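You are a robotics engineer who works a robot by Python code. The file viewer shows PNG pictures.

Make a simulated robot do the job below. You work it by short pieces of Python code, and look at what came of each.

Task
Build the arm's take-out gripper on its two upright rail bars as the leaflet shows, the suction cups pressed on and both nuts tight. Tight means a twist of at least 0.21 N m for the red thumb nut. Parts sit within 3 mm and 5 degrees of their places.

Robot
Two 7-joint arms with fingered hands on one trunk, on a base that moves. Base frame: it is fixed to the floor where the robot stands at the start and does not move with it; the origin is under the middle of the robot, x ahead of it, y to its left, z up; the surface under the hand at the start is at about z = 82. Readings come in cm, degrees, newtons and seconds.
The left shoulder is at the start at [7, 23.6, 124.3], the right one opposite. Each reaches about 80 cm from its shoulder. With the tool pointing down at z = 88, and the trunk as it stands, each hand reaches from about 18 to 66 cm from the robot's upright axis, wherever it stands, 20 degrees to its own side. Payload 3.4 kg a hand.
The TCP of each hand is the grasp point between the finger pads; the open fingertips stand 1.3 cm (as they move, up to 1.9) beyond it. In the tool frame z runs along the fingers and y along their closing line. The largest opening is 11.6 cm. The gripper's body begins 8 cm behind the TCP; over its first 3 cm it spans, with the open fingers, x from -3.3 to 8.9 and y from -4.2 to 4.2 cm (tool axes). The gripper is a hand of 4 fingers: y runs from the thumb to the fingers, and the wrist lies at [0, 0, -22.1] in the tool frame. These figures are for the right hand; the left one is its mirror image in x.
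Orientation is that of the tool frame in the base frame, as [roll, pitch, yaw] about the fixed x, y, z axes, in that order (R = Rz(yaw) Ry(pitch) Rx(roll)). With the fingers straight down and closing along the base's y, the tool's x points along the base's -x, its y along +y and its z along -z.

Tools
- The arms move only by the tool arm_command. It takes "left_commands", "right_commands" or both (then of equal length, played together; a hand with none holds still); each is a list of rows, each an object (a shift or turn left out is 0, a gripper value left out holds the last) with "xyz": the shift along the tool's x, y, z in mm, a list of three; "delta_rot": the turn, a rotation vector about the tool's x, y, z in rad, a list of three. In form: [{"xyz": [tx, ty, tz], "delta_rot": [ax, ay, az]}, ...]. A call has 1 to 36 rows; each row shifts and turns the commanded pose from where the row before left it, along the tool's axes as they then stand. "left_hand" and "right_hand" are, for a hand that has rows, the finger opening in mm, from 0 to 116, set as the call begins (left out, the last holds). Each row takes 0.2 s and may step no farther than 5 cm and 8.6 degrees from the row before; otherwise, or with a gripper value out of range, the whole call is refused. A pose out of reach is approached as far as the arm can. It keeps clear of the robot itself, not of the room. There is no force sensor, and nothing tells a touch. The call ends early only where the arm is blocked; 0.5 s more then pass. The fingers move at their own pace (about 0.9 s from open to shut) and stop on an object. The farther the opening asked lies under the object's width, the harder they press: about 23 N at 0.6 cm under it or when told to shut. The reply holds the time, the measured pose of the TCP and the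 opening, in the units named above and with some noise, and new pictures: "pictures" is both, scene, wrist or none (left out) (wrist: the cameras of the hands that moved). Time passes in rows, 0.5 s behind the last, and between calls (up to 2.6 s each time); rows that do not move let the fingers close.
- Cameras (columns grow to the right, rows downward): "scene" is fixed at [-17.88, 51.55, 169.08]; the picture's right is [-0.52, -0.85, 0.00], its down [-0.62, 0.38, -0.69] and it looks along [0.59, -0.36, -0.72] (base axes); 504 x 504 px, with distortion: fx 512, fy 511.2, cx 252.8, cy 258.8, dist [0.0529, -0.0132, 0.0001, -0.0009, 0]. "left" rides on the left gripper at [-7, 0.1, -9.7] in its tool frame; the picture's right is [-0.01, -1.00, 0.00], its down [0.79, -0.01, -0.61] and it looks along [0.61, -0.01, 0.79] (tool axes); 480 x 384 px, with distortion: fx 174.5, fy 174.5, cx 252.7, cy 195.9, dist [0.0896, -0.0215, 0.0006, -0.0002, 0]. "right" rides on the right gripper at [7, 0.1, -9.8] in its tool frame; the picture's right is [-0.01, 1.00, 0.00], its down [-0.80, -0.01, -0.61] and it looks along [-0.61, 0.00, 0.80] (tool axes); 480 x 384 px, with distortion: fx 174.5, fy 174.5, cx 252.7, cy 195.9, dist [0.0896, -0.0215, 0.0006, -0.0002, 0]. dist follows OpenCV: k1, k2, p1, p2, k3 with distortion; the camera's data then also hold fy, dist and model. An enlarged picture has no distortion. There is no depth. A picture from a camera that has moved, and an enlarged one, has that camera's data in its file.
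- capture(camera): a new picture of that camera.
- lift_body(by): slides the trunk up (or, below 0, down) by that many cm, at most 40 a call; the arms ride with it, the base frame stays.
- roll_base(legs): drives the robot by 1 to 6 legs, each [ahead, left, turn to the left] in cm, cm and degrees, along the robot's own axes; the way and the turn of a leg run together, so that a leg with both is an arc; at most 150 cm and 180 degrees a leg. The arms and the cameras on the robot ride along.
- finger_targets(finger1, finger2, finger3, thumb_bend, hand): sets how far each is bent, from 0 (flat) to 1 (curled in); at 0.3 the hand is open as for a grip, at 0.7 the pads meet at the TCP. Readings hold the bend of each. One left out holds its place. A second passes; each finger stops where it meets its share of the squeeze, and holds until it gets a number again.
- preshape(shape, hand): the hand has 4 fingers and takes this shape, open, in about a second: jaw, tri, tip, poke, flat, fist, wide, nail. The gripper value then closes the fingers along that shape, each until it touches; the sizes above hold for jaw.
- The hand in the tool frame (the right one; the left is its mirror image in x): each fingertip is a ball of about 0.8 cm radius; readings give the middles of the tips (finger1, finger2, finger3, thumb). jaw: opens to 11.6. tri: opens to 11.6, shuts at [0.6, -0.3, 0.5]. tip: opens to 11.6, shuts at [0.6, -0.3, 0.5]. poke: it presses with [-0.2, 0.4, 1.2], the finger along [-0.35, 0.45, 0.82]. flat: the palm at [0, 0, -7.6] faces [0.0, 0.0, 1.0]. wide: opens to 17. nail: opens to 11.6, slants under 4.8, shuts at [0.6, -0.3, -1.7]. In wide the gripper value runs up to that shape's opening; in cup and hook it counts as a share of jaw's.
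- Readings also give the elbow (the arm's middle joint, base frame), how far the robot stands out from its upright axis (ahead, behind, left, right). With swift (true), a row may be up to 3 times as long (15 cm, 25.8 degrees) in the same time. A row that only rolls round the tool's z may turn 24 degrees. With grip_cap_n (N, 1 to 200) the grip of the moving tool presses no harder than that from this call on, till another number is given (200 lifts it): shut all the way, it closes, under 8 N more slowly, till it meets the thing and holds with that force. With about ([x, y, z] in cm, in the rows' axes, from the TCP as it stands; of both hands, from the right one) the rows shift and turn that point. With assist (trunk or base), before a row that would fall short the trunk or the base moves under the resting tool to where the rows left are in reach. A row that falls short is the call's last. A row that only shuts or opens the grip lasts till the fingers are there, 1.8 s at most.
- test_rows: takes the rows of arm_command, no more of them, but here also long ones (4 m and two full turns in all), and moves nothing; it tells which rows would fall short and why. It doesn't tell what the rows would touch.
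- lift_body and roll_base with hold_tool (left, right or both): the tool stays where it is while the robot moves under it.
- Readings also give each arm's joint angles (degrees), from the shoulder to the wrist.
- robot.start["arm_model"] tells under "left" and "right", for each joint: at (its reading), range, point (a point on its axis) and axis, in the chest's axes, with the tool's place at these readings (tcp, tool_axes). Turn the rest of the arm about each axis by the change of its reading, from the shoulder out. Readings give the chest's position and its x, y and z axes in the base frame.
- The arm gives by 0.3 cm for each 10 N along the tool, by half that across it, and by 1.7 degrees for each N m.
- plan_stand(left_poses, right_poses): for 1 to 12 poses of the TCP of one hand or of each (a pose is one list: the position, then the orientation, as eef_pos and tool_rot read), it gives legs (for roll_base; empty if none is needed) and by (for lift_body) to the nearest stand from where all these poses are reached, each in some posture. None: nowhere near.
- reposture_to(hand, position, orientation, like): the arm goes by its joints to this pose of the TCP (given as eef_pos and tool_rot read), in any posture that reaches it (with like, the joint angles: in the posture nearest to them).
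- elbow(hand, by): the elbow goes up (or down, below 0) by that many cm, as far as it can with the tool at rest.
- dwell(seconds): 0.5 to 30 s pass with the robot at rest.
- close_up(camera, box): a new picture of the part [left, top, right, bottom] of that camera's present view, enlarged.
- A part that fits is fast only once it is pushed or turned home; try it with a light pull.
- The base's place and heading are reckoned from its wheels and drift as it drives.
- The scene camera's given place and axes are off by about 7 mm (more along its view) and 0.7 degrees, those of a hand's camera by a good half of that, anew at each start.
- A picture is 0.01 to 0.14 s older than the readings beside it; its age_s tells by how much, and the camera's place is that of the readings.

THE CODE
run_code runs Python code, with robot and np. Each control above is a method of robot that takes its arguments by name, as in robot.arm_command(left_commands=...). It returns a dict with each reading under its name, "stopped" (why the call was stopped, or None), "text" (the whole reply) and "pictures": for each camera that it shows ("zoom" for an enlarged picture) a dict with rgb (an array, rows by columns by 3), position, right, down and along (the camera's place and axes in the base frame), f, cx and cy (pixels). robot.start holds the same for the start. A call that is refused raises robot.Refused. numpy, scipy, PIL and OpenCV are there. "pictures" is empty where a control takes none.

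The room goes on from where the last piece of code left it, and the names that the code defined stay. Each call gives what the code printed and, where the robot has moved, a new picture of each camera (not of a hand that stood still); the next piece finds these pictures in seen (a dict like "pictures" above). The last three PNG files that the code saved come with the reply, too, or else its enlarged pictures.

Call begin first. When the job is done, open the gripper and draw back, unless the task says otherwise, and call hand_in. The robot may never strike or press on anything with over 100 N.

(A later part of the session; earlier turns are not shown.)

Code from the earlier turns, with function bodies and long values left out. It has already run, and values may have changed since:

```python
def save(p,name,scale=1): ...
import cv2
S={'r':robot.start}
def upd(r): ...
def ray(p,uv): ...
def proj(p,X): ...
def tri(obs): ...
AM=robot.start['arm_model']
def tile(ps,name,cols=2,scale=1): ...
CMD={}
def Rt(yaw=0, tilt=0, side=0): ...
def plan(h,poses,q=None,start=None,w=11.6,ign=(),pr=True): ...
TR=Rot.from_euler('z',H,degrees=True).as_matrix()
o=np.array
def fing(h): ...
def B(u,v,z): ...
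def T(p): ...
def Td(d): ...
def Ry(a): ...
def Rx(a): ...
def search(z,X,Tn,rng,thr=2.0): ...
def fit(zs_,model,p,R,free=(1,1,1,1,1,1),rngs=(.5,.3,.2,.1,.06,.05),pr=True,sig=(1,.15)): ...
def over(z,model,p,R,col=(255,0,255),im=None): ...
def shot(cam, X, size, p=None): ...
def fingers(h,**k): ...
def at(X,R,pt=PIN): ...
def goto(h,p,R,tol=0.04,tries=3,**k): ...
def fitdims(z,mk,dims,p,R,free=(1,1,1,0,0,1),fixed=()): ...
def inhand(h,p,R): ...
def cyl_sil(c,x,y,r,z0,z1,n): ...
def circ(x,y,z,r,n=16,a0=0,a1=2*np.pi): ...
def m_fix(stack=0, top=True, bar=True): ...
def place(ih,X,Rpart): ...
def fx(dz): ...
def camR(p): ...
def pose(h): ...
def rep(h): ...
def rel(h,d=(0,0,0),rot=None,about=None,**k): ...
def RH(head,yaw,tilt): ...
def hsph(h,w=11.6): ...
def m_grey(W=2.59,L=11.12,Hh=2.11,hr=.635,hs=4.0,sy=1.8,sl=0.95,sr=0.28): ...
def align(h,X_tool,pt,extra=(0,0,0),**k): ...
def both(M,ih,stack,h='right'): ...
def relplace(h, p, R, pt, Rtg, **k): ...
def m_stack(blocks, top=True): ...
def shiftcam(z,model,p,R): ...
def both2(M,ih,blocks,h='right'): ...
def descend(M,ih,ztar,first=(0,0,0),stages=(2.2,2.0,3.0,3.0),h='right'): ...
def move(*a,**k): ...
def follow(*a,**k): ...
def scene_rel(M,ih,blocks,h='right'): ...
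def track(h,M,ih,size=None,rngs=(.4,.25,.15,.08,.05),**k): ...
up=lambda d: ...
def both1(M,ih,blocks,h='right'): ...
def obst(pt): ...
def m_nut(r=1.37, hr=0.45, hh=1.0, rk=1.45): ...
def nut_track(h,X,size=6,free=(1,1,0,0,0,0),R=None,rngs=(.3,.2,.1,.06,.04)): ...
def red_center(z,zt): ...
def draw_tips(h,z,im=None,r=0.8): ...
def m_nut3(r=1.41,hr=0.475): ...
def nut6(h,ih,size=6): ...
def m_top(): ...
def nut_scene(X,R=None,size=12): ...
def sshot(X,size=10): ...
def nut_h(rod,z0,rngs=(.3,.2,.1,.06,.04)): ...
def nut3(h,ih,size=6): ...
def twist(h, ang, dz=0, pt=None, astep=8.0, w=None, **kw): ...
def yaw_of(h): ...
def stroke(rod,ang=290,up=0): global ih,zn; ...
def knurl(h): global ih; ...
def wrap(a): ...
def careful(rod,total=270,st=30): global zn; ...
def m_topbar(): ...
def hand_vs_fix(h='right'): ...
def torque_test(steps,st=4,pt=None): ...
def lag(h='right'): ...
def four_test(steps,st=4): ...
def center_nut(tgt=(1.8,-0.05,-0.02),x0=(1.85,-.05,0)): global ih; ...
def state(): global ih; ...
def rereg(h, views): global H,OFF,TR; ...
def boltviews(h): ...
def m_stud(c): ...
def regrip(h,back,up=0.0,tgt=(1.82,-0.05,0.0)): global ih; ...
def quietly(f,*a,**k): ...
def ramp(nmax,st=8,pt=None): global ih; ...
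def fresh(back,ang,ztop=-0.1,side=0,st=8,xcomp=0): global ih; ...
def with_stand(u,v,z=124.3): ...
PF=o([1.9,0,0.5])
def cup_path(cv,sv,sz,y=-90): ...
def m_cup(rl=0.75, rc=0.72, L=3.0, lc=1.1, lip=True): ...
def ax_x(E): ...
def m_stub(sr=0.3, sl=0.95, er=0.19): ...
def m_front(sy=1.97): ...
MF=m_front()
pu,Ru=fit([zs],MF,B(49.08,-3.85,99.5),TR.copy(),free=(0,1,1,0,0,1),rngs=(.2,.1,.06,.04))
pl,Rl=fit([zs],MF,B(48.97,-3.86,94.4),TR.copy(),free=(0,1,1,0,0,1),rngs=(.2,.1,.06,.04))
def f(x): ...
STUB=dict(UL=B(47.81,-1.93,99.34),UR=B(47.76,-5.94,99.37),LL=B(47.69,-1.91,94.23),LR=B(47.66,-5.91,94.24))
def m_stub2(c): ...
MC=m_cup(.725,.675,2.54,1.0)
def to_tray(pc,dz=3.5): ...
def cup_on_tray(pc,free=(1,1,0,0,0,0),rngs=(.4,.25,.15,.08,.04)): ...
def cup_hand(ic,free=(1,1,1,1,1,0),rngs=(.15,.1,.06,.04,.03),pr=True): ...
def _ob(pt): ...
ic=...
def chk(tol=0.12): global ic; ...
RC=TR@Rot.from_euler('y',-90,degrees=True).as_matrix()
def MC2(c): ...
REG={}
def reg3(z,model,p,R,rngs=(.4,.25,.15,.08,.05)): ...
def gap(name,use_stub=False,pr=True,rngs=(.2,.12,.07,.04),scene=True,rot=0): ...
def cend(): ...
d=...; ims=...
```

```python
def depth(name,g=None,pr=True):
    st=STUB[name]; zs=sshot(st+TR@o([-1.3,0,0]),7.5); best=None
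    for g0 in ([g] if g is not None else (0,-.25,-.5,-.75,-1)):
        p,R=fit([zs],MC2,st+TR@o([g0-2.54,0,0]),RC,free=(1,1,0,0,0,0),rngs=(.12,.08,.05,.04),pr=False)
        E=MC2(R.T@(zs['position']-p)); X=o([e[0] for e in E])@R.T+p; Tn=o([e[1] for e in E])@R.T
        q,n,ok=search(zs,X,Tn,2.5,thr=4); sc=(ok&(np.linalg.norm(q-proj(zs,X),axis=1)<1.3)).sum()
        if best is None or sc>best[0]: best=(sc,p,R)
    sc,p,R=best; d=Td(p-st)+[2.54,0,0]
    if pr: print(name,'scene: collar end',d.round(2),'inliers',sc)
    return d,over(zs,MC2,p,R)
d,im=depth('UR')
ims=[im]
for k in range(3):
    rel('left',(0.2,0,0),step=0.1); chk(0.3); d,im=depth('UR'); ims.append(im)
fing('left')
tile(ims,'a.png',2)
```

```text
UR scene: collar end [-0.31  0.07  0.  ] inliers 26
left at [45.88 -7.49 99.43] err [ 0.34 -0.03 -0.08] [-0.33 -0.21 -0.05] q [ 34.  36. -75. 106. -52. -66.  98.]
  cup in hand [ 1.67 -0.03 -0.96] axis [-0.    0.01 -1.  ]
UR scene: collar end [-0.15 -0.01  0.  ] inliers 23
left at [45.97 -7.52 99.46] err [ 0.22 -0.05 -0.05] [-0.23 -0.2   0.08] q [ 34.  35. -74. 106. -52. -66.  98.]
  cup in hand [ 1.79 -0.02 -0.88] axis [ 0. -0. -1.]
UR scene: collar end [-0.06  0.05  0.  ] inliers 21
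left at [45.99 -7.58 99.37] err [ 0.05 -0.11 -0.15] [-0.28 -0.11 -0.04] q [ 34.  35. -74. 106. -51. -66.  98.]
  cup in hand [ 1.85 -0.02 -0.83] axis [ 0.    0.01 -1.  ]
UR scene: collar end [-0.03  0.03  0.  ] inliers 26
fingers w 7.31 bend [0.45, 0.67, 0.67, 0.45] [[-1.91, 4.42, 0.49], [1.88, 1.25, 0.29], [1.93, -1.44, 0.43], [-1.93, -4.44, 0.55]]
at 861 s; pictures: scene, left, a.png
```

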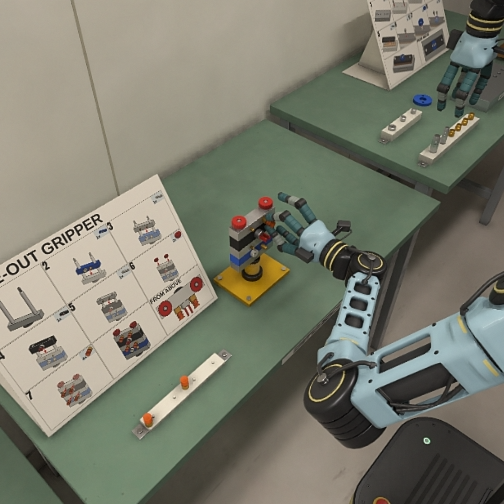

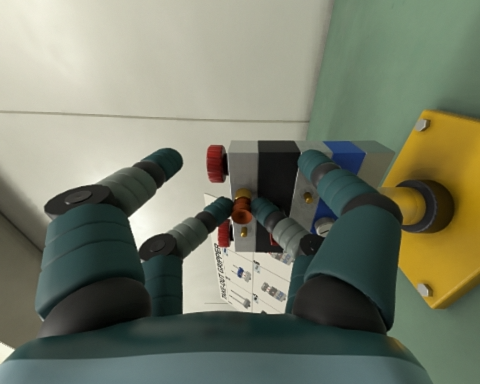

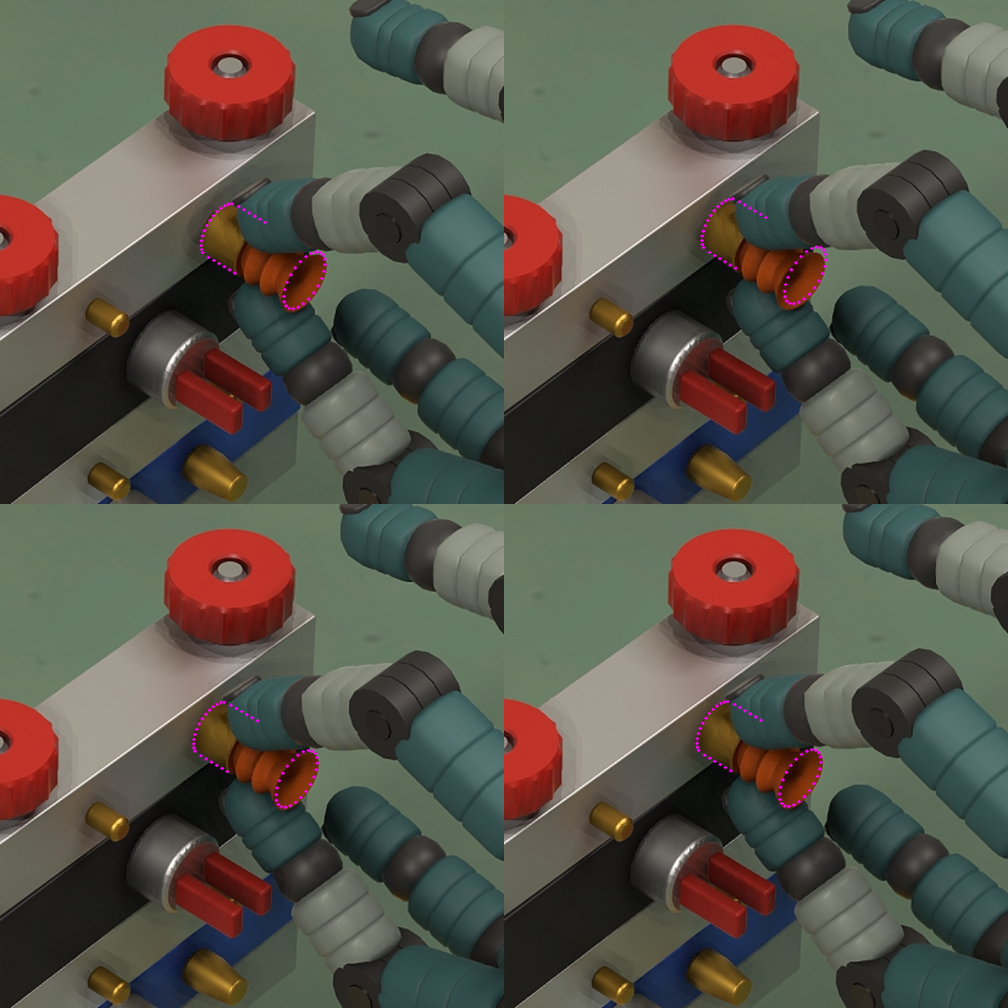

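```python
def st_():
    ps_=np.mean([T(pose('left')[0]) for i in range(1)],0); return ps_
ims=[]
for du in (0.15,0.15):
    rel('left',(du,0,0),step=0.1); chk(0.5); d,im=depth('UR',g=-0.03)
ims.append(im); fing('left')
for du in (-0.3,-0.2,-0.15):
    rel('left',(du,0,0),step=0.1); chk(0.5); d,im=depth('UR',g=-0.03); ims.append(im)
tile(ims,'a.png',2)
```

```text
left at [46.19 -7.67 99.38] err [ 0.09 -0.21 -0.13] [-0.24 -0.03  0.18] q [ 34.  35. -74. 106. -51. -66.  98.]
  cup in hand [ 1.93 -0.04 -0.82] axis [ 0.  0. -1.]
UR scene: collar end [-0.09  0.03  0.  ] inliers 31
left at [46.26 -7.52 99.51] err [ 0.02 -0.05 -0.01] [-0.31 -0.16  0.19] q [ 34.  35. -74. 105. -51. -65.  98.]
  cup in hand [ 1.89 -0.02 -0.98] axis [ 0.    0.01 -1.  ]
UR scene: collar end [-0.09  0.04  0.  ] inliers 29
fingers w 7.31 bend [0.45, 0.67, 0.67, 0.45] [[-1.91, 4.42, 0.49], [1.88, 1.25, 0.29], [1.93, -1.44, 0.43], [-1.93, -4.44, 0.55]]
left at [46.27 -7.57 99.44] err [ 0.32 -0.1  -0.08] [-0.34 -0.08  0.07] q [ 34.  35. -74. 106. -51. -65.  98.]
  cup in hand [ 1.92 -0.06 -0.93] axis [ 0.  0. -1.]
UR scene: collar end [-0.09  0.03  0.  ] inliers 29
left at [46.22 -7.57 99.4 ] err [ 0.48 -0.1  -0.11] [-0.31 -0.13  0.03] q [ 34.  35. -74. 106. -52. -65.  98.]
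  cup in hand [ 1.91 -0.04 -0.89] axis [ 0.    0.01 -1.  ]
UR scene: collar end [-0.09  0.03  0.  ] inliers 32
left at [45.98 -7.57 99.45] err [ 0.38 -0.1  -0.07] [-0.27 -0.21 -0.01] q [ 33.  35. -74. 106. -52. -66.  98.]
  cup in hand [ 1.97 -0.02 -0.67] axis [ 0.  0. -1.]
UR scene: collar end [-0.09  0.03  0.  ] inliers 30
at 865 s; pictures: scene, a.png
```

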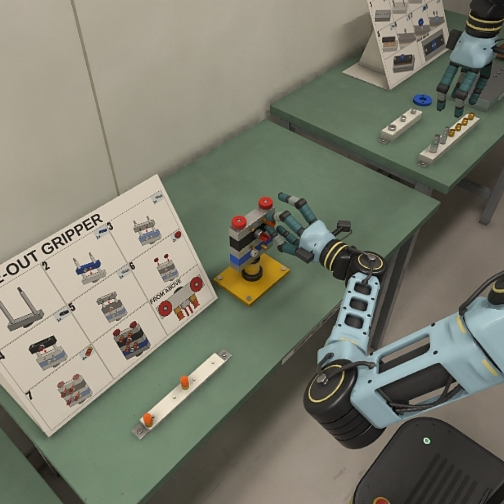

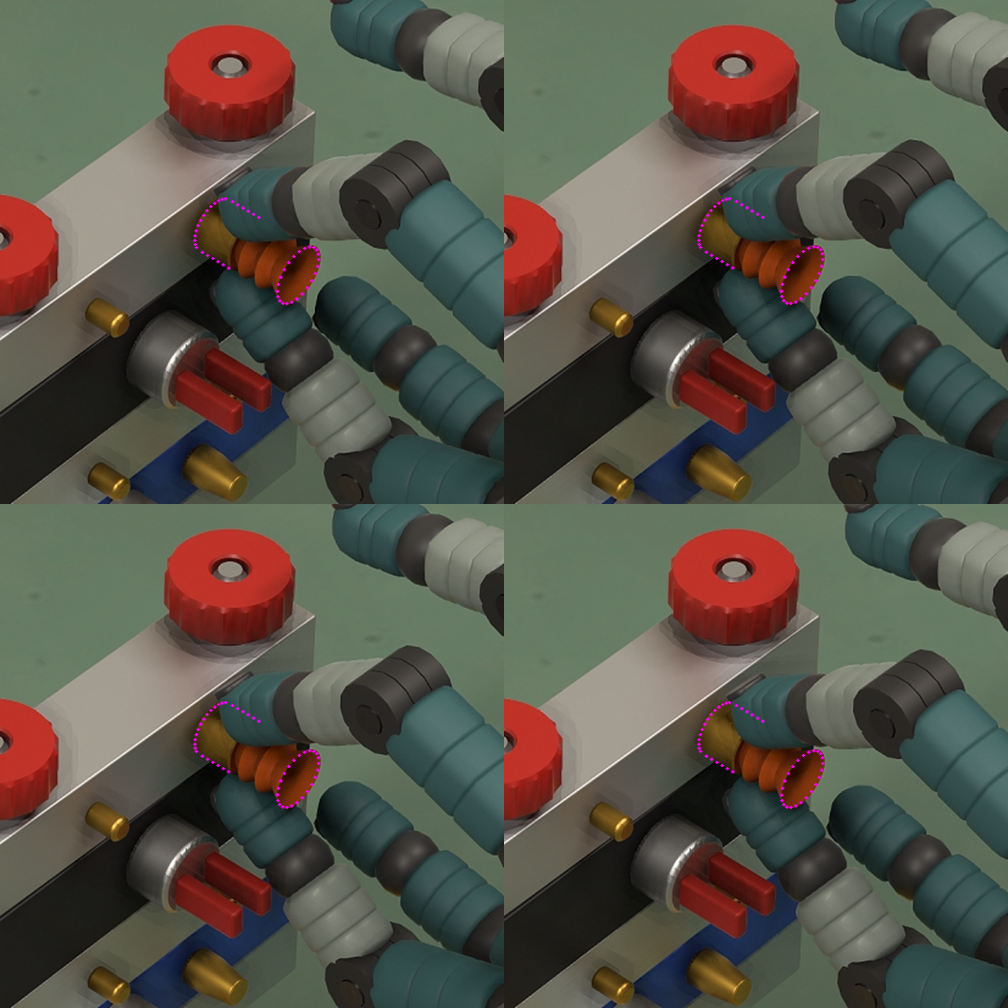

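```python
rel('left',(0.15,0,0),step=0.1)
fingers('left',finger2=0.61,finger3=0.61)
rel('left',(-3.2,0,0),step=0.6)
d,im0=depth('UR',g=-0.05)
zl=shot('left',STUB['UR']+TR@o([-1.2,0,0]),8)
fingers('left',finger2=0.7,finger3=0.7); upd(robot.dwell(seconds=0.5)); fing('left')
tile([im0,zl],'a.png',2)
print(T(CMD['left'][0]))
```

```text
left at [46.07 -7.62 99.4 ] err [ 0.32 -0.15 -0.12] [-0.2  -0.11 -0.05] q [ 33.  35. -74. 106. -52. -66.  98.]
fingers w 7.31 bend [0.45, 0.61, 0.61, 0.45] [[-1.91, 4.42, 0.49], [1.8, 2.16, 0.51], [1.87, -2.09, 0.44], [-1.93, -4.44, 0.55]]
left at [42.86 -7.78 99.35] err [ 0.32 -0.31 -0.16] [-0.17 -0.11 -0.02] q [ 31.  38. -76. 112. -53. -69.  97.]
UR scene: collar end [-0.1   0.02  0.  ] inliers 33
fingers w 7.31 bend [0.45, 0.63, 0.63, 0.45] [[-1.91, 4.42, 0.49], [1.84, 1.67, 0.44], [1.88, -1.69, 0.64], [-1.93, -4.44, 0.55]]
fingers w 7.31 bend [0.45, 0.65, 0.65, 0.45] [[-1.91, 4.42, 0.49], [1.91, 1.54, 0.5], [1.84, -1.48, 0.56], [-1.93, -4.44, 0.55]]
[42.55 -7.47 99.52]
at 870 s; pictures: scene, left, a.png
```

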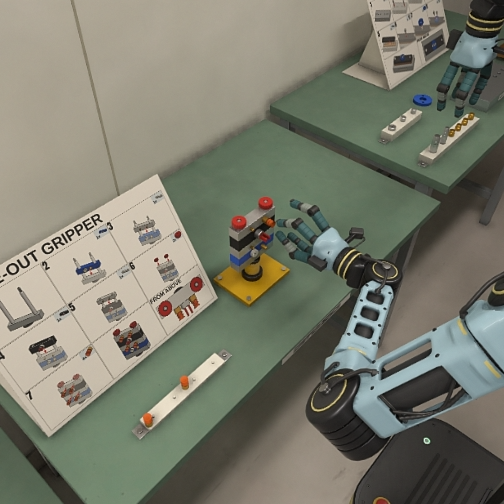

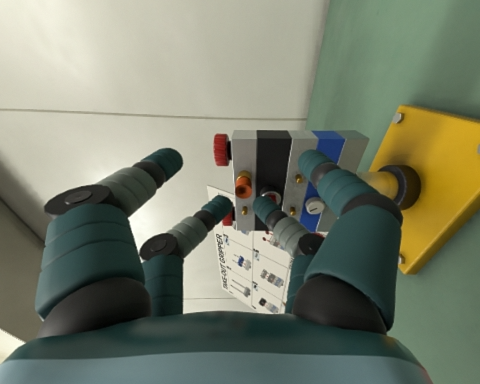

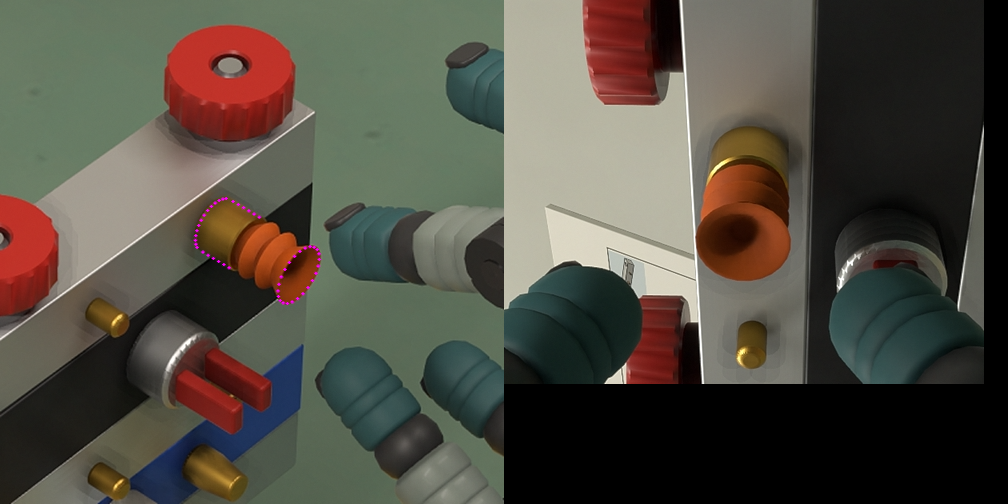

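```python
upd(robot.dwell(seconds=3)); fing('left')
rel('left',(0.7,0,0.8),step=0.4)
ims=[]
for du in (0.4,0.25,0.25,0.2):
    rel('left',(du,0,0),step=0.15); d,im=depth('UR',g=-0.05); ims.append(im); fing('left')
rel('left',(-2,0,0),step=0.5); d,im=depth('UR',g=-0.05); ims[0]=im
tile(ims,'a.png',2)
```

```text
fingers w 7.31 bend [0.45, 0.7, 0.7, 0.45] [[-1.91, 4.42, 0.49], [1.89, 0.83, 0.33], [1.9, -0.86, 0.58], [-1.93, -4.44, 0.55]]
left at [ 43.54  -7.55 100.06] err [ 0.3  -0.08 -0.25] [-0.28 -0.13 -0.03] q [ 32.  37. -76. 112. -52. -69.  96.]
left at [ 43.76  -7.47 100.06] err [ 0.11 -0.01 -0.25] [-0.17 -0.11  0.06] q [ 32.  37. -75. 111. -52. -68.  96.]
UR scene: collar end [-0.07  0.03  0.  ] inliers 27
fingers w 7.31 bend [0.45, 0.7, 0.7, 0.45] [[-1.91, 4.42, 0.49], [1.89, 0.83, 0.33], [1.9, -0.86, 0.58], [-1.93, -4.44, 0.55]]
left at [ 43.86  -7.58 100.23] err [-0.04 -0.11 -0.09] [-0.28 -0.05  0.11] q [ 32.  37. -75. 111. -52. -68.  96.]
UR scene: collar end [-0.06  0.02  0.  ] inliers 31
fingers w 7.31 bend [0.45, 0.7, 0.7, 0.45] [[-1.91, 4.42, 0.49], [1.89, 0.83, 0.33], [1.87, -0.82, 0.41], [-1.93, -4.44, 0.55]]
left at [ 43.95  -7.55 100.16] err [-0.19 -0.08 -0.16] [-0.35  0.08  0.14] q [ 32.  37. -75. 111. -51. -68.  96.]
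UR scene: collar end [-0.05  0.02  0.  ] inliers 32
fingers w 7.31 bend [0.45, 0.7, 0.7, 0.45] [[-1.91, 4.42, 0.49], [1.89, 0.83, 0.33], [1.87, -0.82, 0.41], [-1.93, -4.44, 0.55]]
left at [ 43.95  -7.51 100.08] err [-0.4  -0.05 -0.23] [-0.43  0.25  0.33] q [ 33.  37. -75. 111. -51. -68.  96.]
UR scene: collar end [-0.04  0.    0.  ] inliers 32
fingers w 7.31 bend [0.45, 0.7, 0.71, 0.45] [[-1.91, 4.42, 0.49], [1.89, 0.83, 0.33], [1.96, -0.78, 0.29], [-1.93, -4.44, 0.55]]
left at [ 42.62  -7.65 100.27] err [ 0.27 -0.18 -0.05] [-0.22 -0.12 -0.03] q [ 31.  38. -75. 113. -53. -70.  95.]
UR scene: collar end [-0.08  0.03  0.  ] inliers 32
at 879 s; pictures: scene, left, a.png
```

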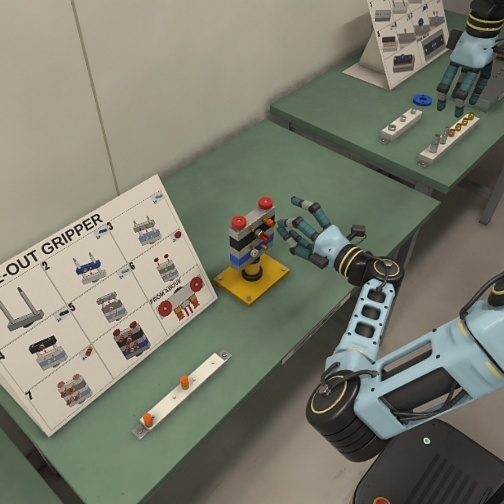

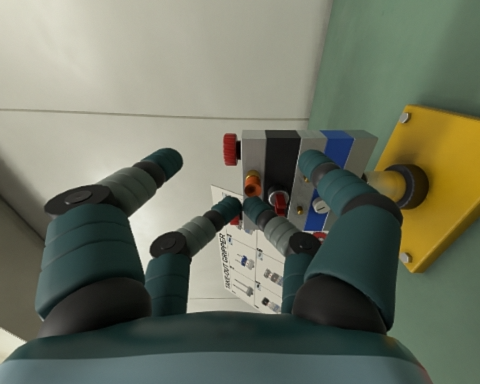

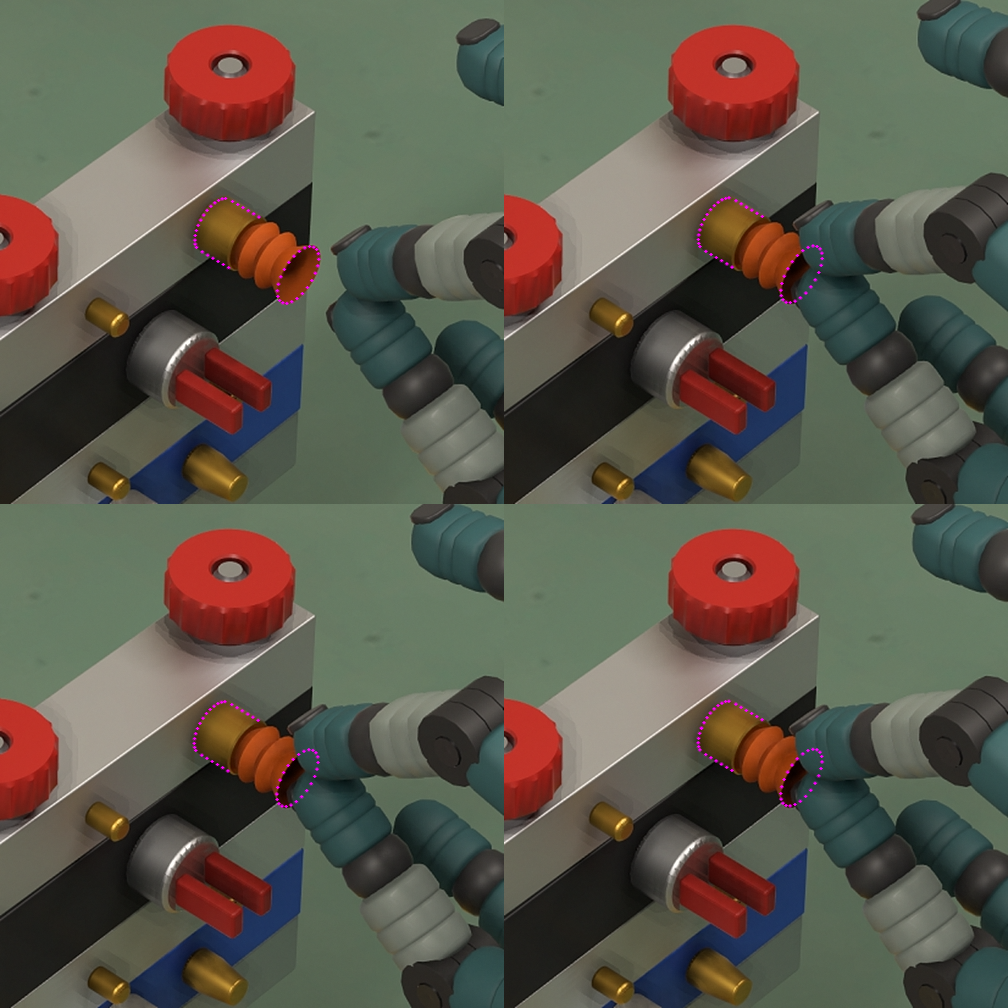

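```python
rel('left',(-3,2,-3),step=1.5)
zl=shot('left',B(47,-3.9,94.5),11); zl=reg3(zl,MF,pl,Rl); zs=sshot(B(47,-3.9,94),8)
save(zl,'a.png',2); save(zs,'b.png',2)
PN=o([-1.9,0,0.5])
for nm,R,pt in [('LL',Rt(0,90),PN),('LR',Rt(20,90),PN),('LR',Rt(-20,90),PN),('UL',Rt(-90,90),PN)]:
    print(nm,'x axis',Td(R[:,0]).round(2),'y',Td(R[:,1]).round(2))
    plan('left',[at(STUB[nm]+TR@o([-8,0,0]),R,pt),at(STUB[nm]+TR@o([-1.3,0,0]),R,pt)],w=2,ign=('front','fixture'))
```

```text
left at [39.46 -5.65 97.13] err [ 0.12 -0.18 -0.18] [-0.19 -0.23 -0.06] q [ 27.  42. -79. 114. -59. -71. 102.]
LL x axis [-0. -0. -1.] y [0. 1. 0.]
[39.19 -1.91 92.33] err 2.09 (np.float64(5.3), 'table') [-24.  -4. -12. 111. -90.  -9. 171.] elbow [-12.   4.  99.]
[45.89 -1.91 92.33] err 1.41 (np.float64(-0.4), 'post') [-11.  -7.  -8.  99. -90.  -7. 171.] elbow [-6.  2. 97.]
LR x axis [-0.   -0.34 -0.94] y [-0.    0.94 -0.34]
[39.16 -6.56 92.45] err 2.51 (np.float64(5.5), 'table') [-26. -22.  -8. 103. -16.  11. 102.] elbow [-12.  -5. 101.]
[45.86 -6.56 92.45] err 0.00 (np.float64(-0.6), 'post') [-11. -22.  -3.  92.  -9.   8.  96.] elbow [-6. -4. 99.]
LR x axis [-0.    0.34 -0.94] y [0.   0.94 0.34]
[39.16 -5.26 92.45] err 0.00 (np.float64(5.5), 'table') [  4.  31. -56. 104. -76. -56. 171.] elbow [ -1.  18. 100.]
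[45.86 -5.26 92.45] err 0.00 (np.float64(-0.5), 'post') [ 10.  24. -50.  93. -74. -47. 171.] elbow [  3.  16. 100.]
UL x axis [ 0.  1. -0.] y [0. 0. 1.]
[39.31 -0.03 99.34] err 0.00 (np.float64(9.3), 'post') [ 27.  53. -76. 121. -56. -70. 104.] elbow [  5.  27. 108.]
[46.01 -0.03 99.34] err 0.00 (np.float64(6.3), 'post') [ 33.  48. -73. 110. -51. -62. 104.] elbow [  8.  25. 108.]
at 881 s; pictures: scene, left, a.png, b.png
```

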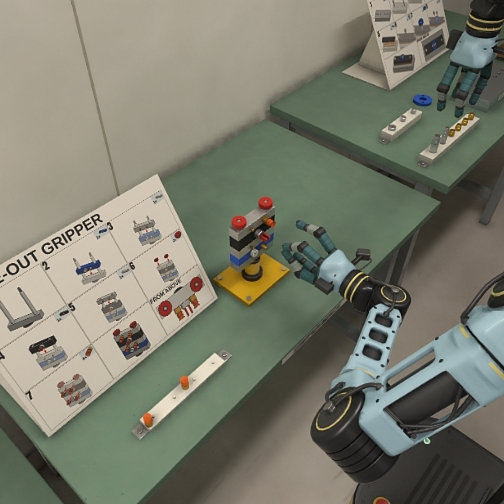

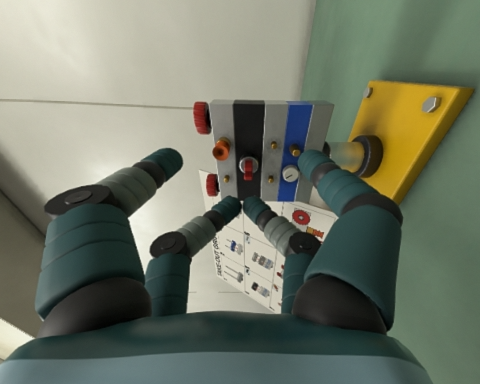

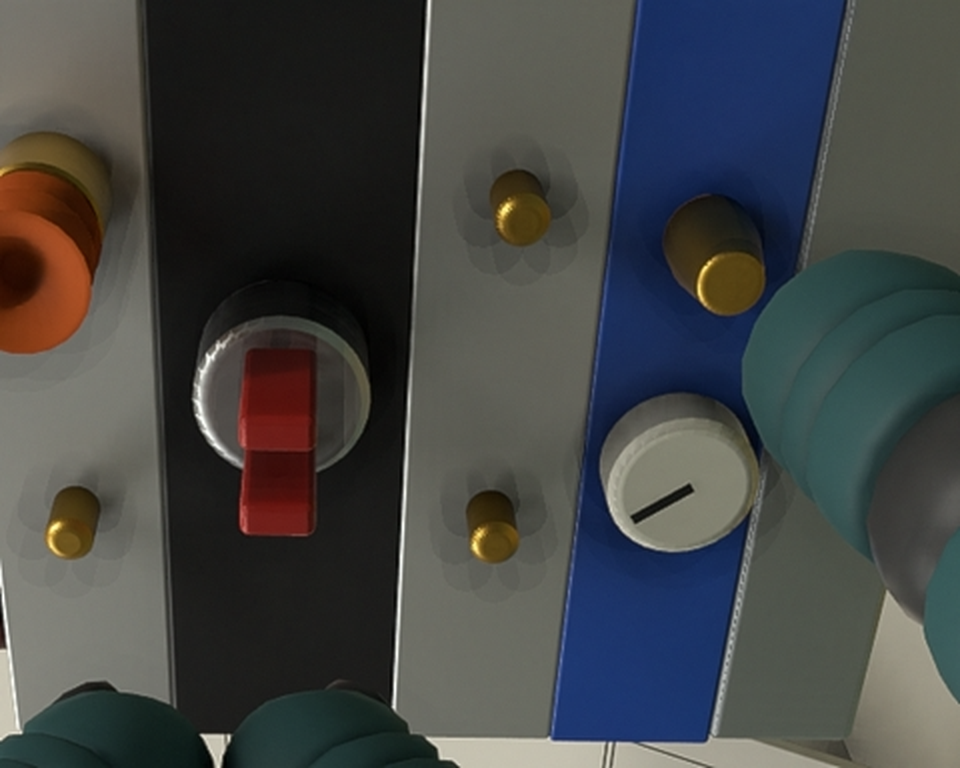

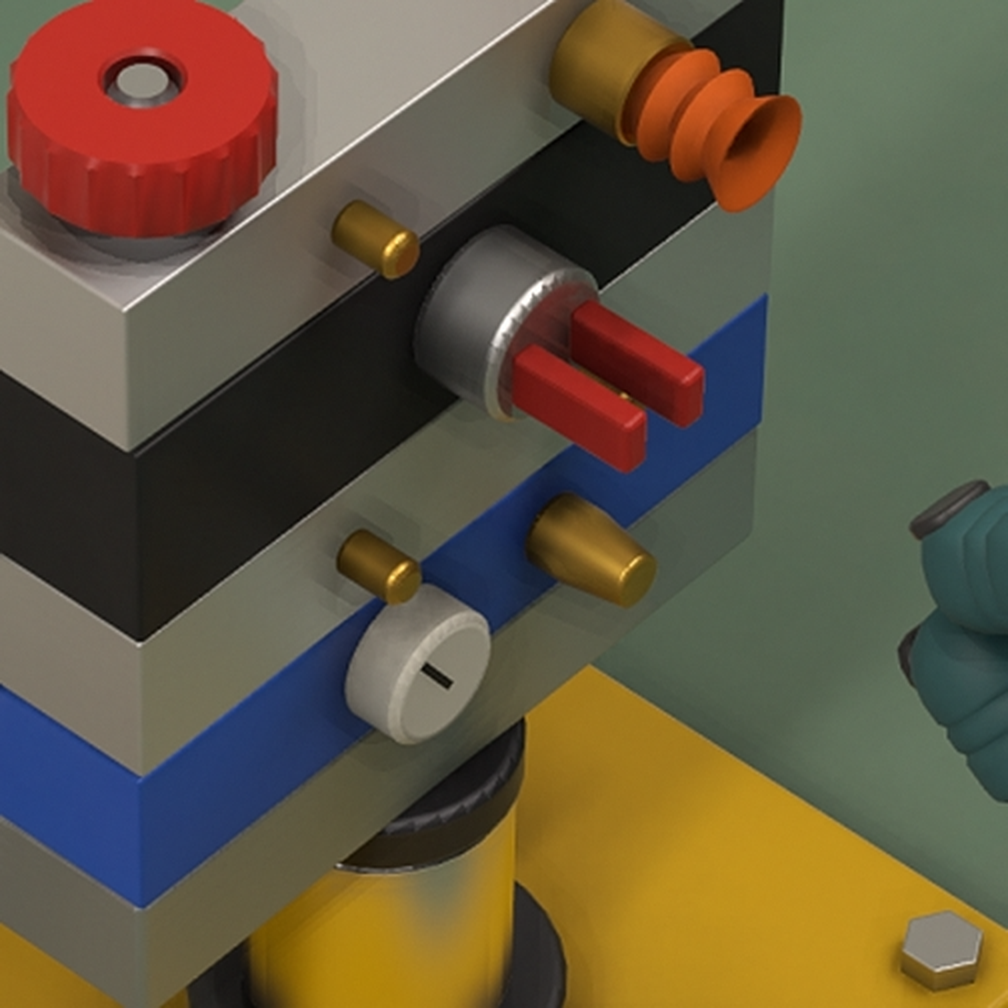

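```python
def t2(a,b): X,e=tri([(zl,o(a)/2),(zs,o(b)/2)]); return T(X).round(2),e
print('gauge face',t2((683,485),(446,677)))
print('fitting tip',t2((731,283),(636,580)))
print('LL tip',t2((494,542),(404,583)))
print('jaw L tip',t2((279,513),(634,443)),'jaw R tip',t2((279,427),(692,397)))
print('housing face',t2((281,396),(545,345)))
d=(B(46.8,-2.3,92.2)-zl['position'])@zl['along']; print('gauge r',80/2*d/zl['f'],'fit r',33/2*d/zl['f'],50/2*d/zl['f'],'housing r',88/2*d/zl['f'],'jaw half h',37/2*(d-2)/zl['f'])
ph,Rh=pose('left'); zf=shot('left',ph+Rh@o([1.9,0,-2]),13); save(zf,'a.png',2)
print(AM['left']['range'])
```

```text
gauge face (array([46.88, -2.7 , 92.09]), [0.01, 0.01])
fitting tip (array([46.27, -5.43, 92.1 ]), [0.0, 0.0])
LL tip (array([46.86, -1.9 , 94.25]), [0.0, 0.0])
jaw L tip (array([44.75, -3.45, 96.79]), [0.0, 0.0]) jaw R tip (array([44.74, -4.45, 96.8 ]), [0.02, 0.02])
housing face (array([46.54, -3.93, 96.82]), [0.02, 0.02])
gauge r 0.9453122675726136 fit r 0.3899413103737031 0.5908201672328834 housing r 1.0398434943298749 jaw half h 0.3925532911189763
[[-66.0, 170.0], [-23.0, 147.0], [-147.0, 147.0], [2.0, 144.0], [-164.0, 164.0], [-115.0, 115.0], [-172.0, 172.0]]
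at 881 s; pictures: a.png
```

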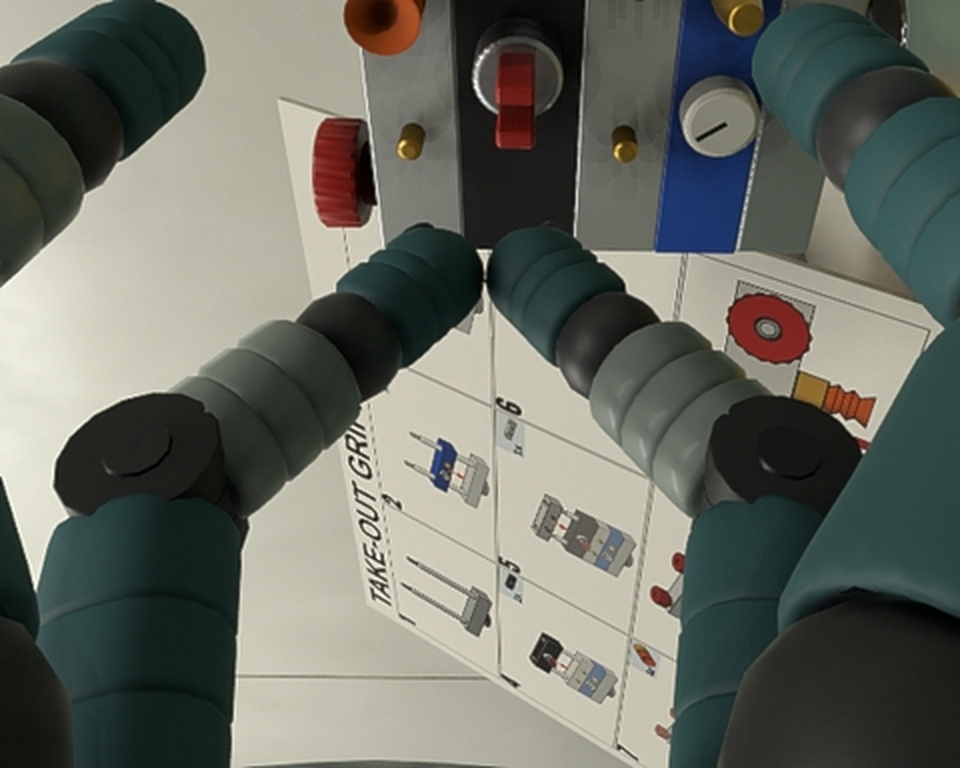

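```python
def onx(px,x):
    o_,v_=ray(zf,o(px)/2); o_=Rh.T@(o_-ph); v_=Rh.T@v_; return (o_+v_*(x-o_[0])/v_[0]).round(2)
print('tip',onx((435,277),1.9),onx((537,277),1.9),'dj',onx((348,345),1.9),onx((610,345),1.9),'mj',onx((138,452),0.9),onx((790,455),0.9))
def sd_cylu(P,u0,u1,v,z,r):
    dr=np.hypot(P[...,1]-v,P[...,2]-z)-r; du=np.maximum(u0-P[...,0],P[...,0]-u1)
    return np.minimum(np.maximum(dr,du),0)+np.hypot(np.maximum(dr,0),np.maximum(du,0))
def sd_bx(P,c,h):
    q=np.abs(P-o(c))-o(h); return np.linalg.norm(np.maximum(q,0),axis=-1)+np.minimum(q.max(-1),0)
def sd_cylz(P,u,v,z0,z1,r):
    dr=np.hypot(P[...,0]-u,P[...,1]-v)-r; du=np.maximum(z0-P[...,2],P[...,2]-z1)
    return np.minimum(np.maximum(dr,du),0)+np.hypot(np.maximum(dr,0),np.maximum(du,0))
def fine(P,cups,skip):
    D={'gauge':sd_cylu(P,46.85,48,-2.7,92.1,0.95),'fitting':np.minimum(sd_cylu(P,46.25,48,-5.43,92.1,0.45),sd_cylu(P,46.8,48,-5.43,92.1,0.6)),
       'housing':sd_cylu(P,46.5,48,-3.93,96.8,1.05),'jaws':sd_bx(P,(45.7,-3.95,96.8),(1,0.7,0.42)),'stack':sd_bx(P,(49,-3.9,94.8),(1.3,5.6,5.6)),
       'post':sd_cylz(P,49,-3.86,82,89.3,1.9),'ring':sd_cylz(P,49,-3.86,82,84.5,2.6),'plate':sd_bx(P,(49,-3.86,82.6),(5.5,7,0.9)),'table':P[...,2]-82.15,
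       'nuts':np.minimum(sd_cylz(P,49,0.1,100.6,102.3,1.55),sd_cylz(P,49,-7.9,100.6,102.3,1.55))}
    for k,s in STUB.items():
        s=T(s)
        if k!=skip: D[k]=sd_cylu(P,s[0]-2.65,48,s[1],s[2],0.725) if k in cups else sd_cylu(P,s[0]-0.9,48,s[1],s[2],0.3)
    return D
def fsph(x,a):
    L=[]
    for s in(1,-1):
        t=o([x,s*a,0.45]); dj=o([x,s*(a*0.8+1.35),-1.2]); mj=o([x,s*(a*0.45+3.4),-3.9])
        L+=[(t+(dj-t)*f,0.8+0.1*f) for f in(0,.25,.5,.75,1)]+[(dj+(mj-dj)*f,0.95+0.15*f) for f in(.25,.5,.75,1)]
    return L
def clr(name,R,xh,a_idle,cups,a=1.5,du=0):
    p=STUB[name]+TR@o([-1.35+du,0,0])-R@o([xh,0,0.45])
    L=fsph(xh,a)+fsph(-xh,a_idle)+[(o([0,0,-10.]),4.8),(o([-7.,0,-10]),2.6)]
    P=o([T(p+R@c) for c,r in L]); r=o([r for c,r in L]); D=fine(P,cups,name)
    return sorted([(round(float((d-r).min()),2),k) for k,d in D.items()])[:2]
for name,cups in [('UL',['UR']),('LL',['UR','UL']),('LR',['UR','UL']),('LR',['UR','UL','LL']),('LL',['UR','UL','LR'])]:
    print(name,cups)
    for xh in(-1.9,1.9):
        s=''
        for yaw in range(-150,31,15):
            best=max((clr(name,Rt(yaw,90),xh,ai,cups,a=1.7)[0],ai) for ai in(0.8,1.5,2.5,3.5,4.5,6))
            s+=' %d:%.1f/%s/%.1f'%(yaw,best[0][0],best[0][1][:3],best[1])
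        print('  ',xh,s)
```

```text
tip [1.9  0.76 0.31] [ 1.9  -0.8   0.34] dj [ 1.9   1.83 -1.16] [ 1.9  -1.82 -1.11] mj [ 0.9   3.5  -3.77] [ 0.9  -3.53 -3.73]
UL ['UR']
   -1.9  -150:0.4/sta/6.0 -135:0.4/sta/6.0 -120:0.4/sta/6.0 -105:0.4/sta/6.0 -90:0.3/hou/6.0 -75:-0.3/jaw/6.0 -60:-0.9/jaw/6.0 -45:-0.7/jaw/6.0 -30:-0.2/jaw/4.5 -15:-0.0/UR/3.5 0:-0.2/UR/6.0 15:-0.0/UR/6.0 30:0.4/sta/6.0
   1.9  -150:0.4/sta/6.0 -135:0.4/nut/6.0 -120:-0.0/UR/3.5 -105:0.4/LR/4.5 -90:0.2/hou/3.5 -75:-0.3/jaw/6.0 -60:-0.9/jaw/6.0 -45:-0.7/jaw/6.0 -30:-0.2/jaw/6.0 -15:-0.0/UR/6.0 0:-0.2/UR/6.0 15:-0.0/UR/6.0 30:0.4/sta/6.0
LL ['UR', 'UL']
   -1.9  -150:-0.1/jaw/4.5 -135:-0.7/jaw/6.0 -120:-0.9/jaw/6.0 -105:-0.3/jaw/6.0 -90:-0.3/gau/6.0 -75:-0.3/gau/6.0 -60:-0.3/gau/6.0 -45:-0.3/gau/6.0 -30:-0.1/gau/6.0 -15:0.3/gau/6.0 0:0.6/sta/6.0 15:0.3/hou/6.0 30:-0.1/jaw/6.0
   1.9  -150:-0.1/jaw/6.0 -135:-0.7/jaw/6.0 -120:-0.9/jaw/6.0 -105:-0.3/jaw/4.5 -90:-0.3/gau/0.8 -75:-0.3/gau/6.0 -60:-0.3/gau/6.0 -45:-0.3/gau/6.0 -30:-0.1/gau/6.0 -15:0.3/gau/6.0 0:0.6/sta/6.0 15:0.0/hou/2.5 30:-0.1/jaw/4.5
LR ['UR', 'UL']
   -1.9  -150:0.3/fit/6.0 -135:-0.1/fit/6.0 -120:-0.5/fit/6.0 -105:-0.8/fit/6.0 -90:-0.6/fit/3.5 -75:-0.3/jaw/6.0 -60:-0.9/jaw/6.0 -45:-0.7/jaw/6.0 -30:-0.1/jaw/6.0 -15:0.3/hou/6.0 0:0.6/sta/6.0 15:0.6/sta/6.0 30:0.3/fit/2.5
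   1.9  -150:0.3/fit/2.5 -135:-0.1/fit/6.0 -120:-0.5/fit/6.0 -105:-0.8/fit/6.0 -90:-0.6/fit/6.0 -75:-0.3/jaw/6.0 -60:-0.9/jaw/6.0 -45:-0.7/jaw/6.0 -30:-0.1/jaw/4.5 -15:0.0/hou/2.5 0:0.6/sta/6.0 15:0.6/sta/6.0 30:0.3/fit/6.0
LR ['UR', 'UL', 'LL']
   -1.9  -150:0.3/fit/6.0 -135:-0.1/fit/6.0 -120:-0.5/fit/6.0 -105:-0.8/fit/6.0 -90:-0.6/fit/3.5 -75:-0.3/jaw/6.0 -60:-0.9/jaw/6.0 -45:-0.7/jaw/6.0 -30:-0.1/jaw/6.0 -15:0.0/LL/6.0 0:-0.2/LL/6.0 15:0.0/LL/6.0 30:0.3/fit/2.5
   1.9  -150:0.3/fit/2.5 -135:-0.1/fit/6.0 -120:-0.5/fit/6.0 -105:-0.8/fit/6.0 -90:-0.6/fit/6.0 -75:-0.3/jaw/6.0 -60:-0.9/jaw/6.0 -45:-0.7/jaw/6.0 -30:-0.1/jaw/4.5 -15:0.0/LL/2.5 0:-0.2/LL/6.0 15:0.0/LL/6.0 30:0.3/fit/6.0
LL ['UR', 'UL', 'LR']
   -1.9  -150:-0.1/jaw/4.5 -135:-0.7/jaw/6.0 -120:-0.9/jaw/6.0 -105:-0.3/jaw/6.0 -90:-0.3/gau/6.0 -75:-0.3/gau/6.0 -60:-0.3/gau/6.0 -45:-0.3/gau/6.0 -30:-0.1/gau/6.0 -15:-0.0/LR/6.0 0:-0.2/LR/6.0 15:-0.0/LR/6.0 30:-0.1/jaw/6.0
   1.9  -150:-0.1/jaw/6.0 -135:-0.7/jaw/6.0 -120:-0.9/jaw/6.0 -105:-0.3/jaw/4.5 -90:-0.4/UR/3.5 -75:-0.3/gau/6.0 -60:-0.3/gau/6.0 -45:-0.3/gau/6.0 -30:-0.1/gau/6.0 -15:-0.0/LR/6.0 0:-0.2/LR/6.0 15:-0.0/LR/2.5 30:-0.1/jaw/4.5
at 881 s; pictures: none, as the robot has not moved
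```

```python
def fingers_wait(h,**k):
    quietly(fingers,h,**k)
    nm=['finger1','finger2','finger3','thumb_bend']
    last=None
    for i in range(8):
        b=o(S['r'][h+'_bend'])
        if all(abs(b[nm.index(n)]-v)<0.012 for n,v in k.items()) or (last is not None and np.abs(b-last).max()<0.005): break
        last=b; upd(robot.dwell(seconds=1))
    fing(h)
def centre(pc,x,zt=-0.75,first=True):
    global ic
    if first:
        ic,pc,im=cup_on_tray(pc,free=(1,1,1,0,0,0),rngs=(.6,.4,.25,.15,.08,.04))
        align('left',ic[0],(x,0,1.5))
        ic,pc,im=cup_on_tray(pc,free=(1,1,1,0,0,0))
        align('left',ic[0],(x,0,zt),step=0.8)
    for k in range(4):
        ic,pc,im=cup_on_tray(pc,free=(1,1,1,0,0,0))
        e=ic[0]-o([x,0,zt])
        if np.abs(e[:2]).max()<0.06 and abs(e[2])<0.12: break
        if k<3: align('left',o([x,0,zt])+0.7*e,(x,0,zt),step=0.5)
    return pc,im
def scene_tips(ps,idx):
    zs=sshot(ps+TR@o([0,0,-0.8]),7.5); ps,_=fit([zs],MC,ps,TR.copy(),free=(1,1,0,0,0,0),rngs=(.6,.4,.25,.15,.08,.04)); im=over(zs,MC,ps,TR)
    for i in idx:
        t=o(S['r']['left_fingertips'][i]); t[0]=1.9*np.sign(t[0]); t[2]=0.45
        X=ps+CMD['left'][1]@(t-ic[0]); q=proj(zs,X)[0]; cv2.circle(im,(int(q[0]),int(q[1])),int(0.76*zs['f']/((X-zs['position'])@zs['along'])),(255,255,0),1)
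    return im
fingers_wait('left',finger2=0.6,finger3=0.6)
pc3=B(39.25,25.6,85.65)
to_tray(pc3)
pc3,im=centre(pc3,1.9)
tile([im,scene_tips(B(38.7,26.1,86.35),(1,2))],'a.png',2)
```

```text
fingers w 7.31 bend [0.45, 0.6, 0.6, 0.45] [[-1.91, 4.42, 0.49], [1.96, 2.26, 0.49], [1.97, -2.25, 0.49], [-1.93, -4.44, 0.55]]
left at [38.77 23.82 89.97] err [-0.48  0.12  0.32] [-0.04  0.06  0.07] q [ 54.  63. -63.  82.  75. -82.  16.]
fit [39.19 25.68 85.84] rpy [0. 0. 0.] med res 0.003 inl 0.97 60
  in hand [1.87 0.43 4.13]
left at [39.35 23.97 87.27] err [-0.33  0.3   0.25] [0.02 0.1  0.16] q [ 53.  60. -64.  78.  74. -80.  15.]
fit [39.22 25.84 85.66] rpy [0. 0. 0.] med res 0.005 inl 1.00 60
  in hand [ 1.88 -0.12  1.61]
left at [39.49 23.77 84.9 ] err [-0.08  0.13  0.24] [0.04 0.02 0.04] q [ 51.  58. -64.  75.  73. -77.  14.]
fit [39.37 25.8  85.58] rpy [0. 0. 0.] med res 0.005 inl 0.98 60
  in hand [ 2.03 -0.12 -0.68]
left at [39.34 23.98 84.83] err [-0.14  0.25  0.22] [0.01 0.03 0.04] q [ 51.  58. -64.  75.  73. -77.  14.]
fit [39.28 25.93 85.64] rpy [0. 0. 0.] med res 0.004 inl 0.95 60
  in hand [ 1.94 -0.06 -0.81]
left at [39.32 24.   84.81] err [-0.12  0.24  0.16] [0.01 0.03 0.03] q [ 51.  58. -64.  75.  73. -76.  14.]
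fit [39.3  25.93 85.62] rpy [0. 0. 0.] med res 0.004 inl 0.97 60
  in hand [ 1.92 -0.01 -0.8 ]
fit [38.63 26.21 86.35] rpy [0. 0. 0.] med res 0.012 inl 0.78 59
at 892 s; pictures: scene, left, a.png
```

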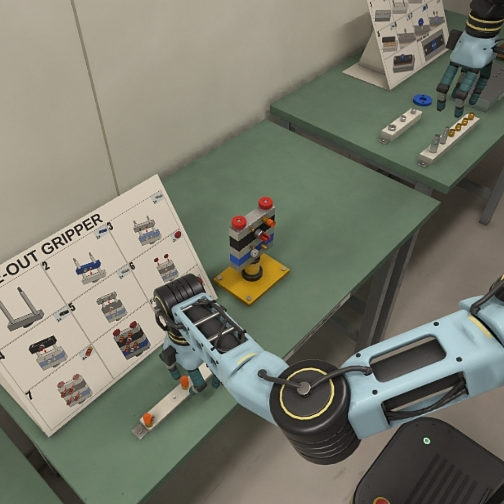

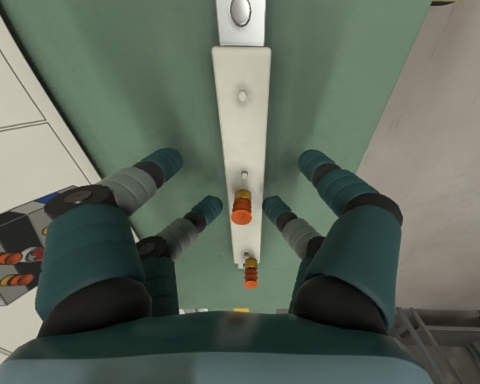

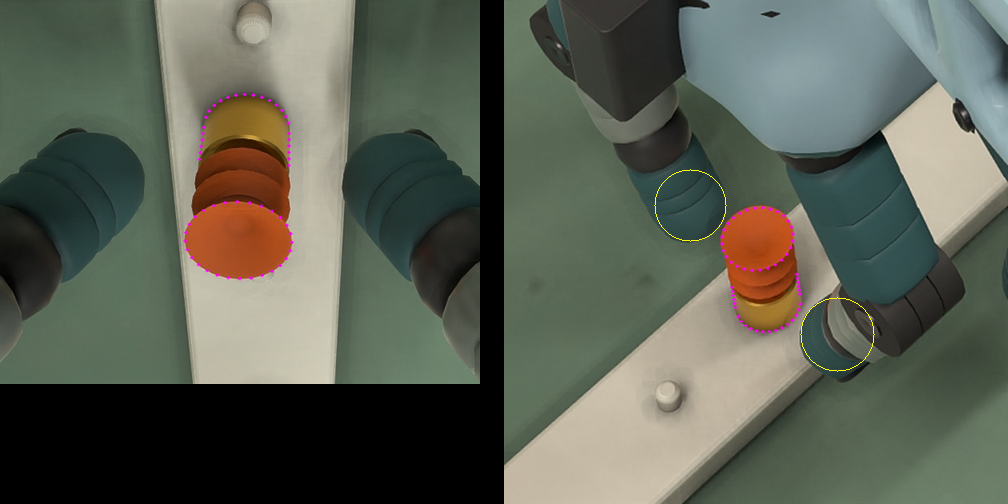

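```python
fingers_wait('left',finger2=0.635,finger3=0.635)
fingers_wait('left',finger2=0.8,finger3=0.8)
ic,im0=cup_hand(ic)
rel('left',(0,0,0.3),step=0.25); chk()
rel('left',(0,0,1.2),step=0.3); chk()
upd(robot.dwell(seconds=2)); chk()
rel('left',(0,0,3),step=0.8); chk()
RUL=Rt(-105,90)
X=STUB['UL']+TR@o([-0.9-1.9-2.54,0,0])
for P_ in [at(B(39,19,94),Rt(-90,0),PF),at(B(38.7,17,96),Rt(-90,10),PF),at(B(38.5,13,97),Rt(-90,35),PF),at(B(38.5,6,98),Rt(-95,70),PF),at(B(39,-2,99),RUL,PF),(X-RUL@ic[0],RUL)]:
    follow('left',[P_],step=1.2,astep=3); im=chk()
def reg3(z,model,p,R,rngs=(.4,.25,.15,.08,.05)):
    best=None
    for s in ([-0.19,-0.27,0],[0,0,0],[-0.3,-0.55,0]):
        p2,_=fit([z],model,p-TR@o(s),R,free=(1,1,1,0,0,0),rngs=rngs,pr=False,sig=(1,.1))
        E=model(R.T@(z['position']-p2)); X=o([e[0] for e in E])@R.T+p2; Tn=o([e[1] for e in E])@R.T
        q,n,ok=search(z,X,Tn,2.5,thr=3); sc=(ok&(np.linalg.norm(q-proj(z,X),axis=1)<1.0)).sum()
        if best is None or sc>best[0]: best=(sc,p2)
    z=dict(z); z['position']=z['position']+p-best[1]; return z
d,ax,p_,R_,ims=gap('UL',use_stub=True,rngs=(.3,.2,.12,.07,.04))
save(ims[0],'a.png',2); save(ims[1],'b.png',2)
```

```text
fingers w 7.31 bend [0.45, 0.63, 0.63, 0.45] [[-1.91, 4.42, 0.49], [1.98, 1.92, 0.51], [1.9, -1.81, 0.51], [-1.93, -4.44, 0.55]]
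fingers w 7.31 bend [0.45, 0.66, 0.66, 0.45] [[-1.91, 4.42, 0.49], [1.94, 1.37, 0.41], [1.9, -1.38, 0.38], [-1.93, -4.44, 0.55]]
  cup in hand [ 1.86 -0.01 -0.91] axis [-0.01 -0.01 -1.  ]
left at [39.29 23.92 85.04] err [-0.14  0.15  0.09] [0.1  0.06 0.09] q [ 51.  58. -64.  75.  73. -77.  14.]
  cup in hand [ 1.86 -0.01 -0.91] axis [-0.01 -0.01 -1.  ]
left at [39.4  23.97 86.41] err [-0.04  0.2   0.26] [0.07 0.   0.  ] q [ 52.  59. -64.  77.  73. -78.  15.]
  cup in hand [ 1.86 -0.01 -0.92] axis [-0.01 -0.01 -1.  ]
  cup in hand [ 1.86 -0.01 -0.92] axis [-0.01 -0.01 -1.  ]
left at [39.46 23.79 89.19] err [0.02 0.03 0.04] [-0.06 -0.03  0.1 ] q [ 54.  61. -62.  80.  74. -82.  16.]
  cup in hand [ 1.85 -0.01 -0.92] axis [-0.01 -0.01 -1.  ]
left at [38.97 17.13 94.64] err [-0.03  0.03  0.14] [0.02 0.05 0.16] q [ 58.  60. -61.  92.  74. -90.  28.]
  cup in hand [ 1.86 -0.   -0.91] axis [-0.01 -0.01 -1.  ]
left at [38.54 15.08 96.74] err [-0.07 -0.02  0.25] [-0.    0.12  0.11] q [ 55.  66. -60. 105.  71. -84.  36.]
  cup in hand [ 1.85 -0.01 -0.92] axis [-0.01 -0.01 -1.  ]
left at [38.14 11.19 97.61] err [-0.07  0.09  0.2 ] [-0.07  0.39  0.1 ] q [ 46.  76. -61. 128.  45. -64.  58.]
  cup in hand [ 1.86 -0.01 -0.91] axis [-0.01 -0.02 -1.  ]
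left at [37.84  4.22 98.25] err [-0.14  0.12  0.23] [ 0.19  0.14 -0.04] q [ 31.  67. -72. 134. -24. -65.  88.]
  cup in hand [ 1.86 -0.02 -0.9 ] axis [-0.01 -0.02 -1.  ]
left at [38.63 -3.75 98.64] err [0.13 0.09 0.13] [-0.    0.14  0.22] q [ 28.  46. -81. 119. -57. -75.  86.]
  cup in hand [ 1.85 -0.03 -0.91] axis [-0.01 -0.02 -1.  ]
left at [43.3  -3.37 98.77] err [-0.09  0.35 -0.09] [-0.    0.2   0.33] q [ 32.  44. -77. 112. -53. -69.  86.]
  cup in hand [ 1.85 -0.03 -0.91] axis [-0.01 -0.02 -1.  ]
UL collar end from root (u,v,z) [-2.89  0.07 -0.04] axis yaw 0.8 pitch-up 1.1 | hand cam only [-2.99 -0.02 -0.06] reg [-0.11 -0.4   0.  ]
at 913 s; pictures: scene, left, a.png, b.png
```

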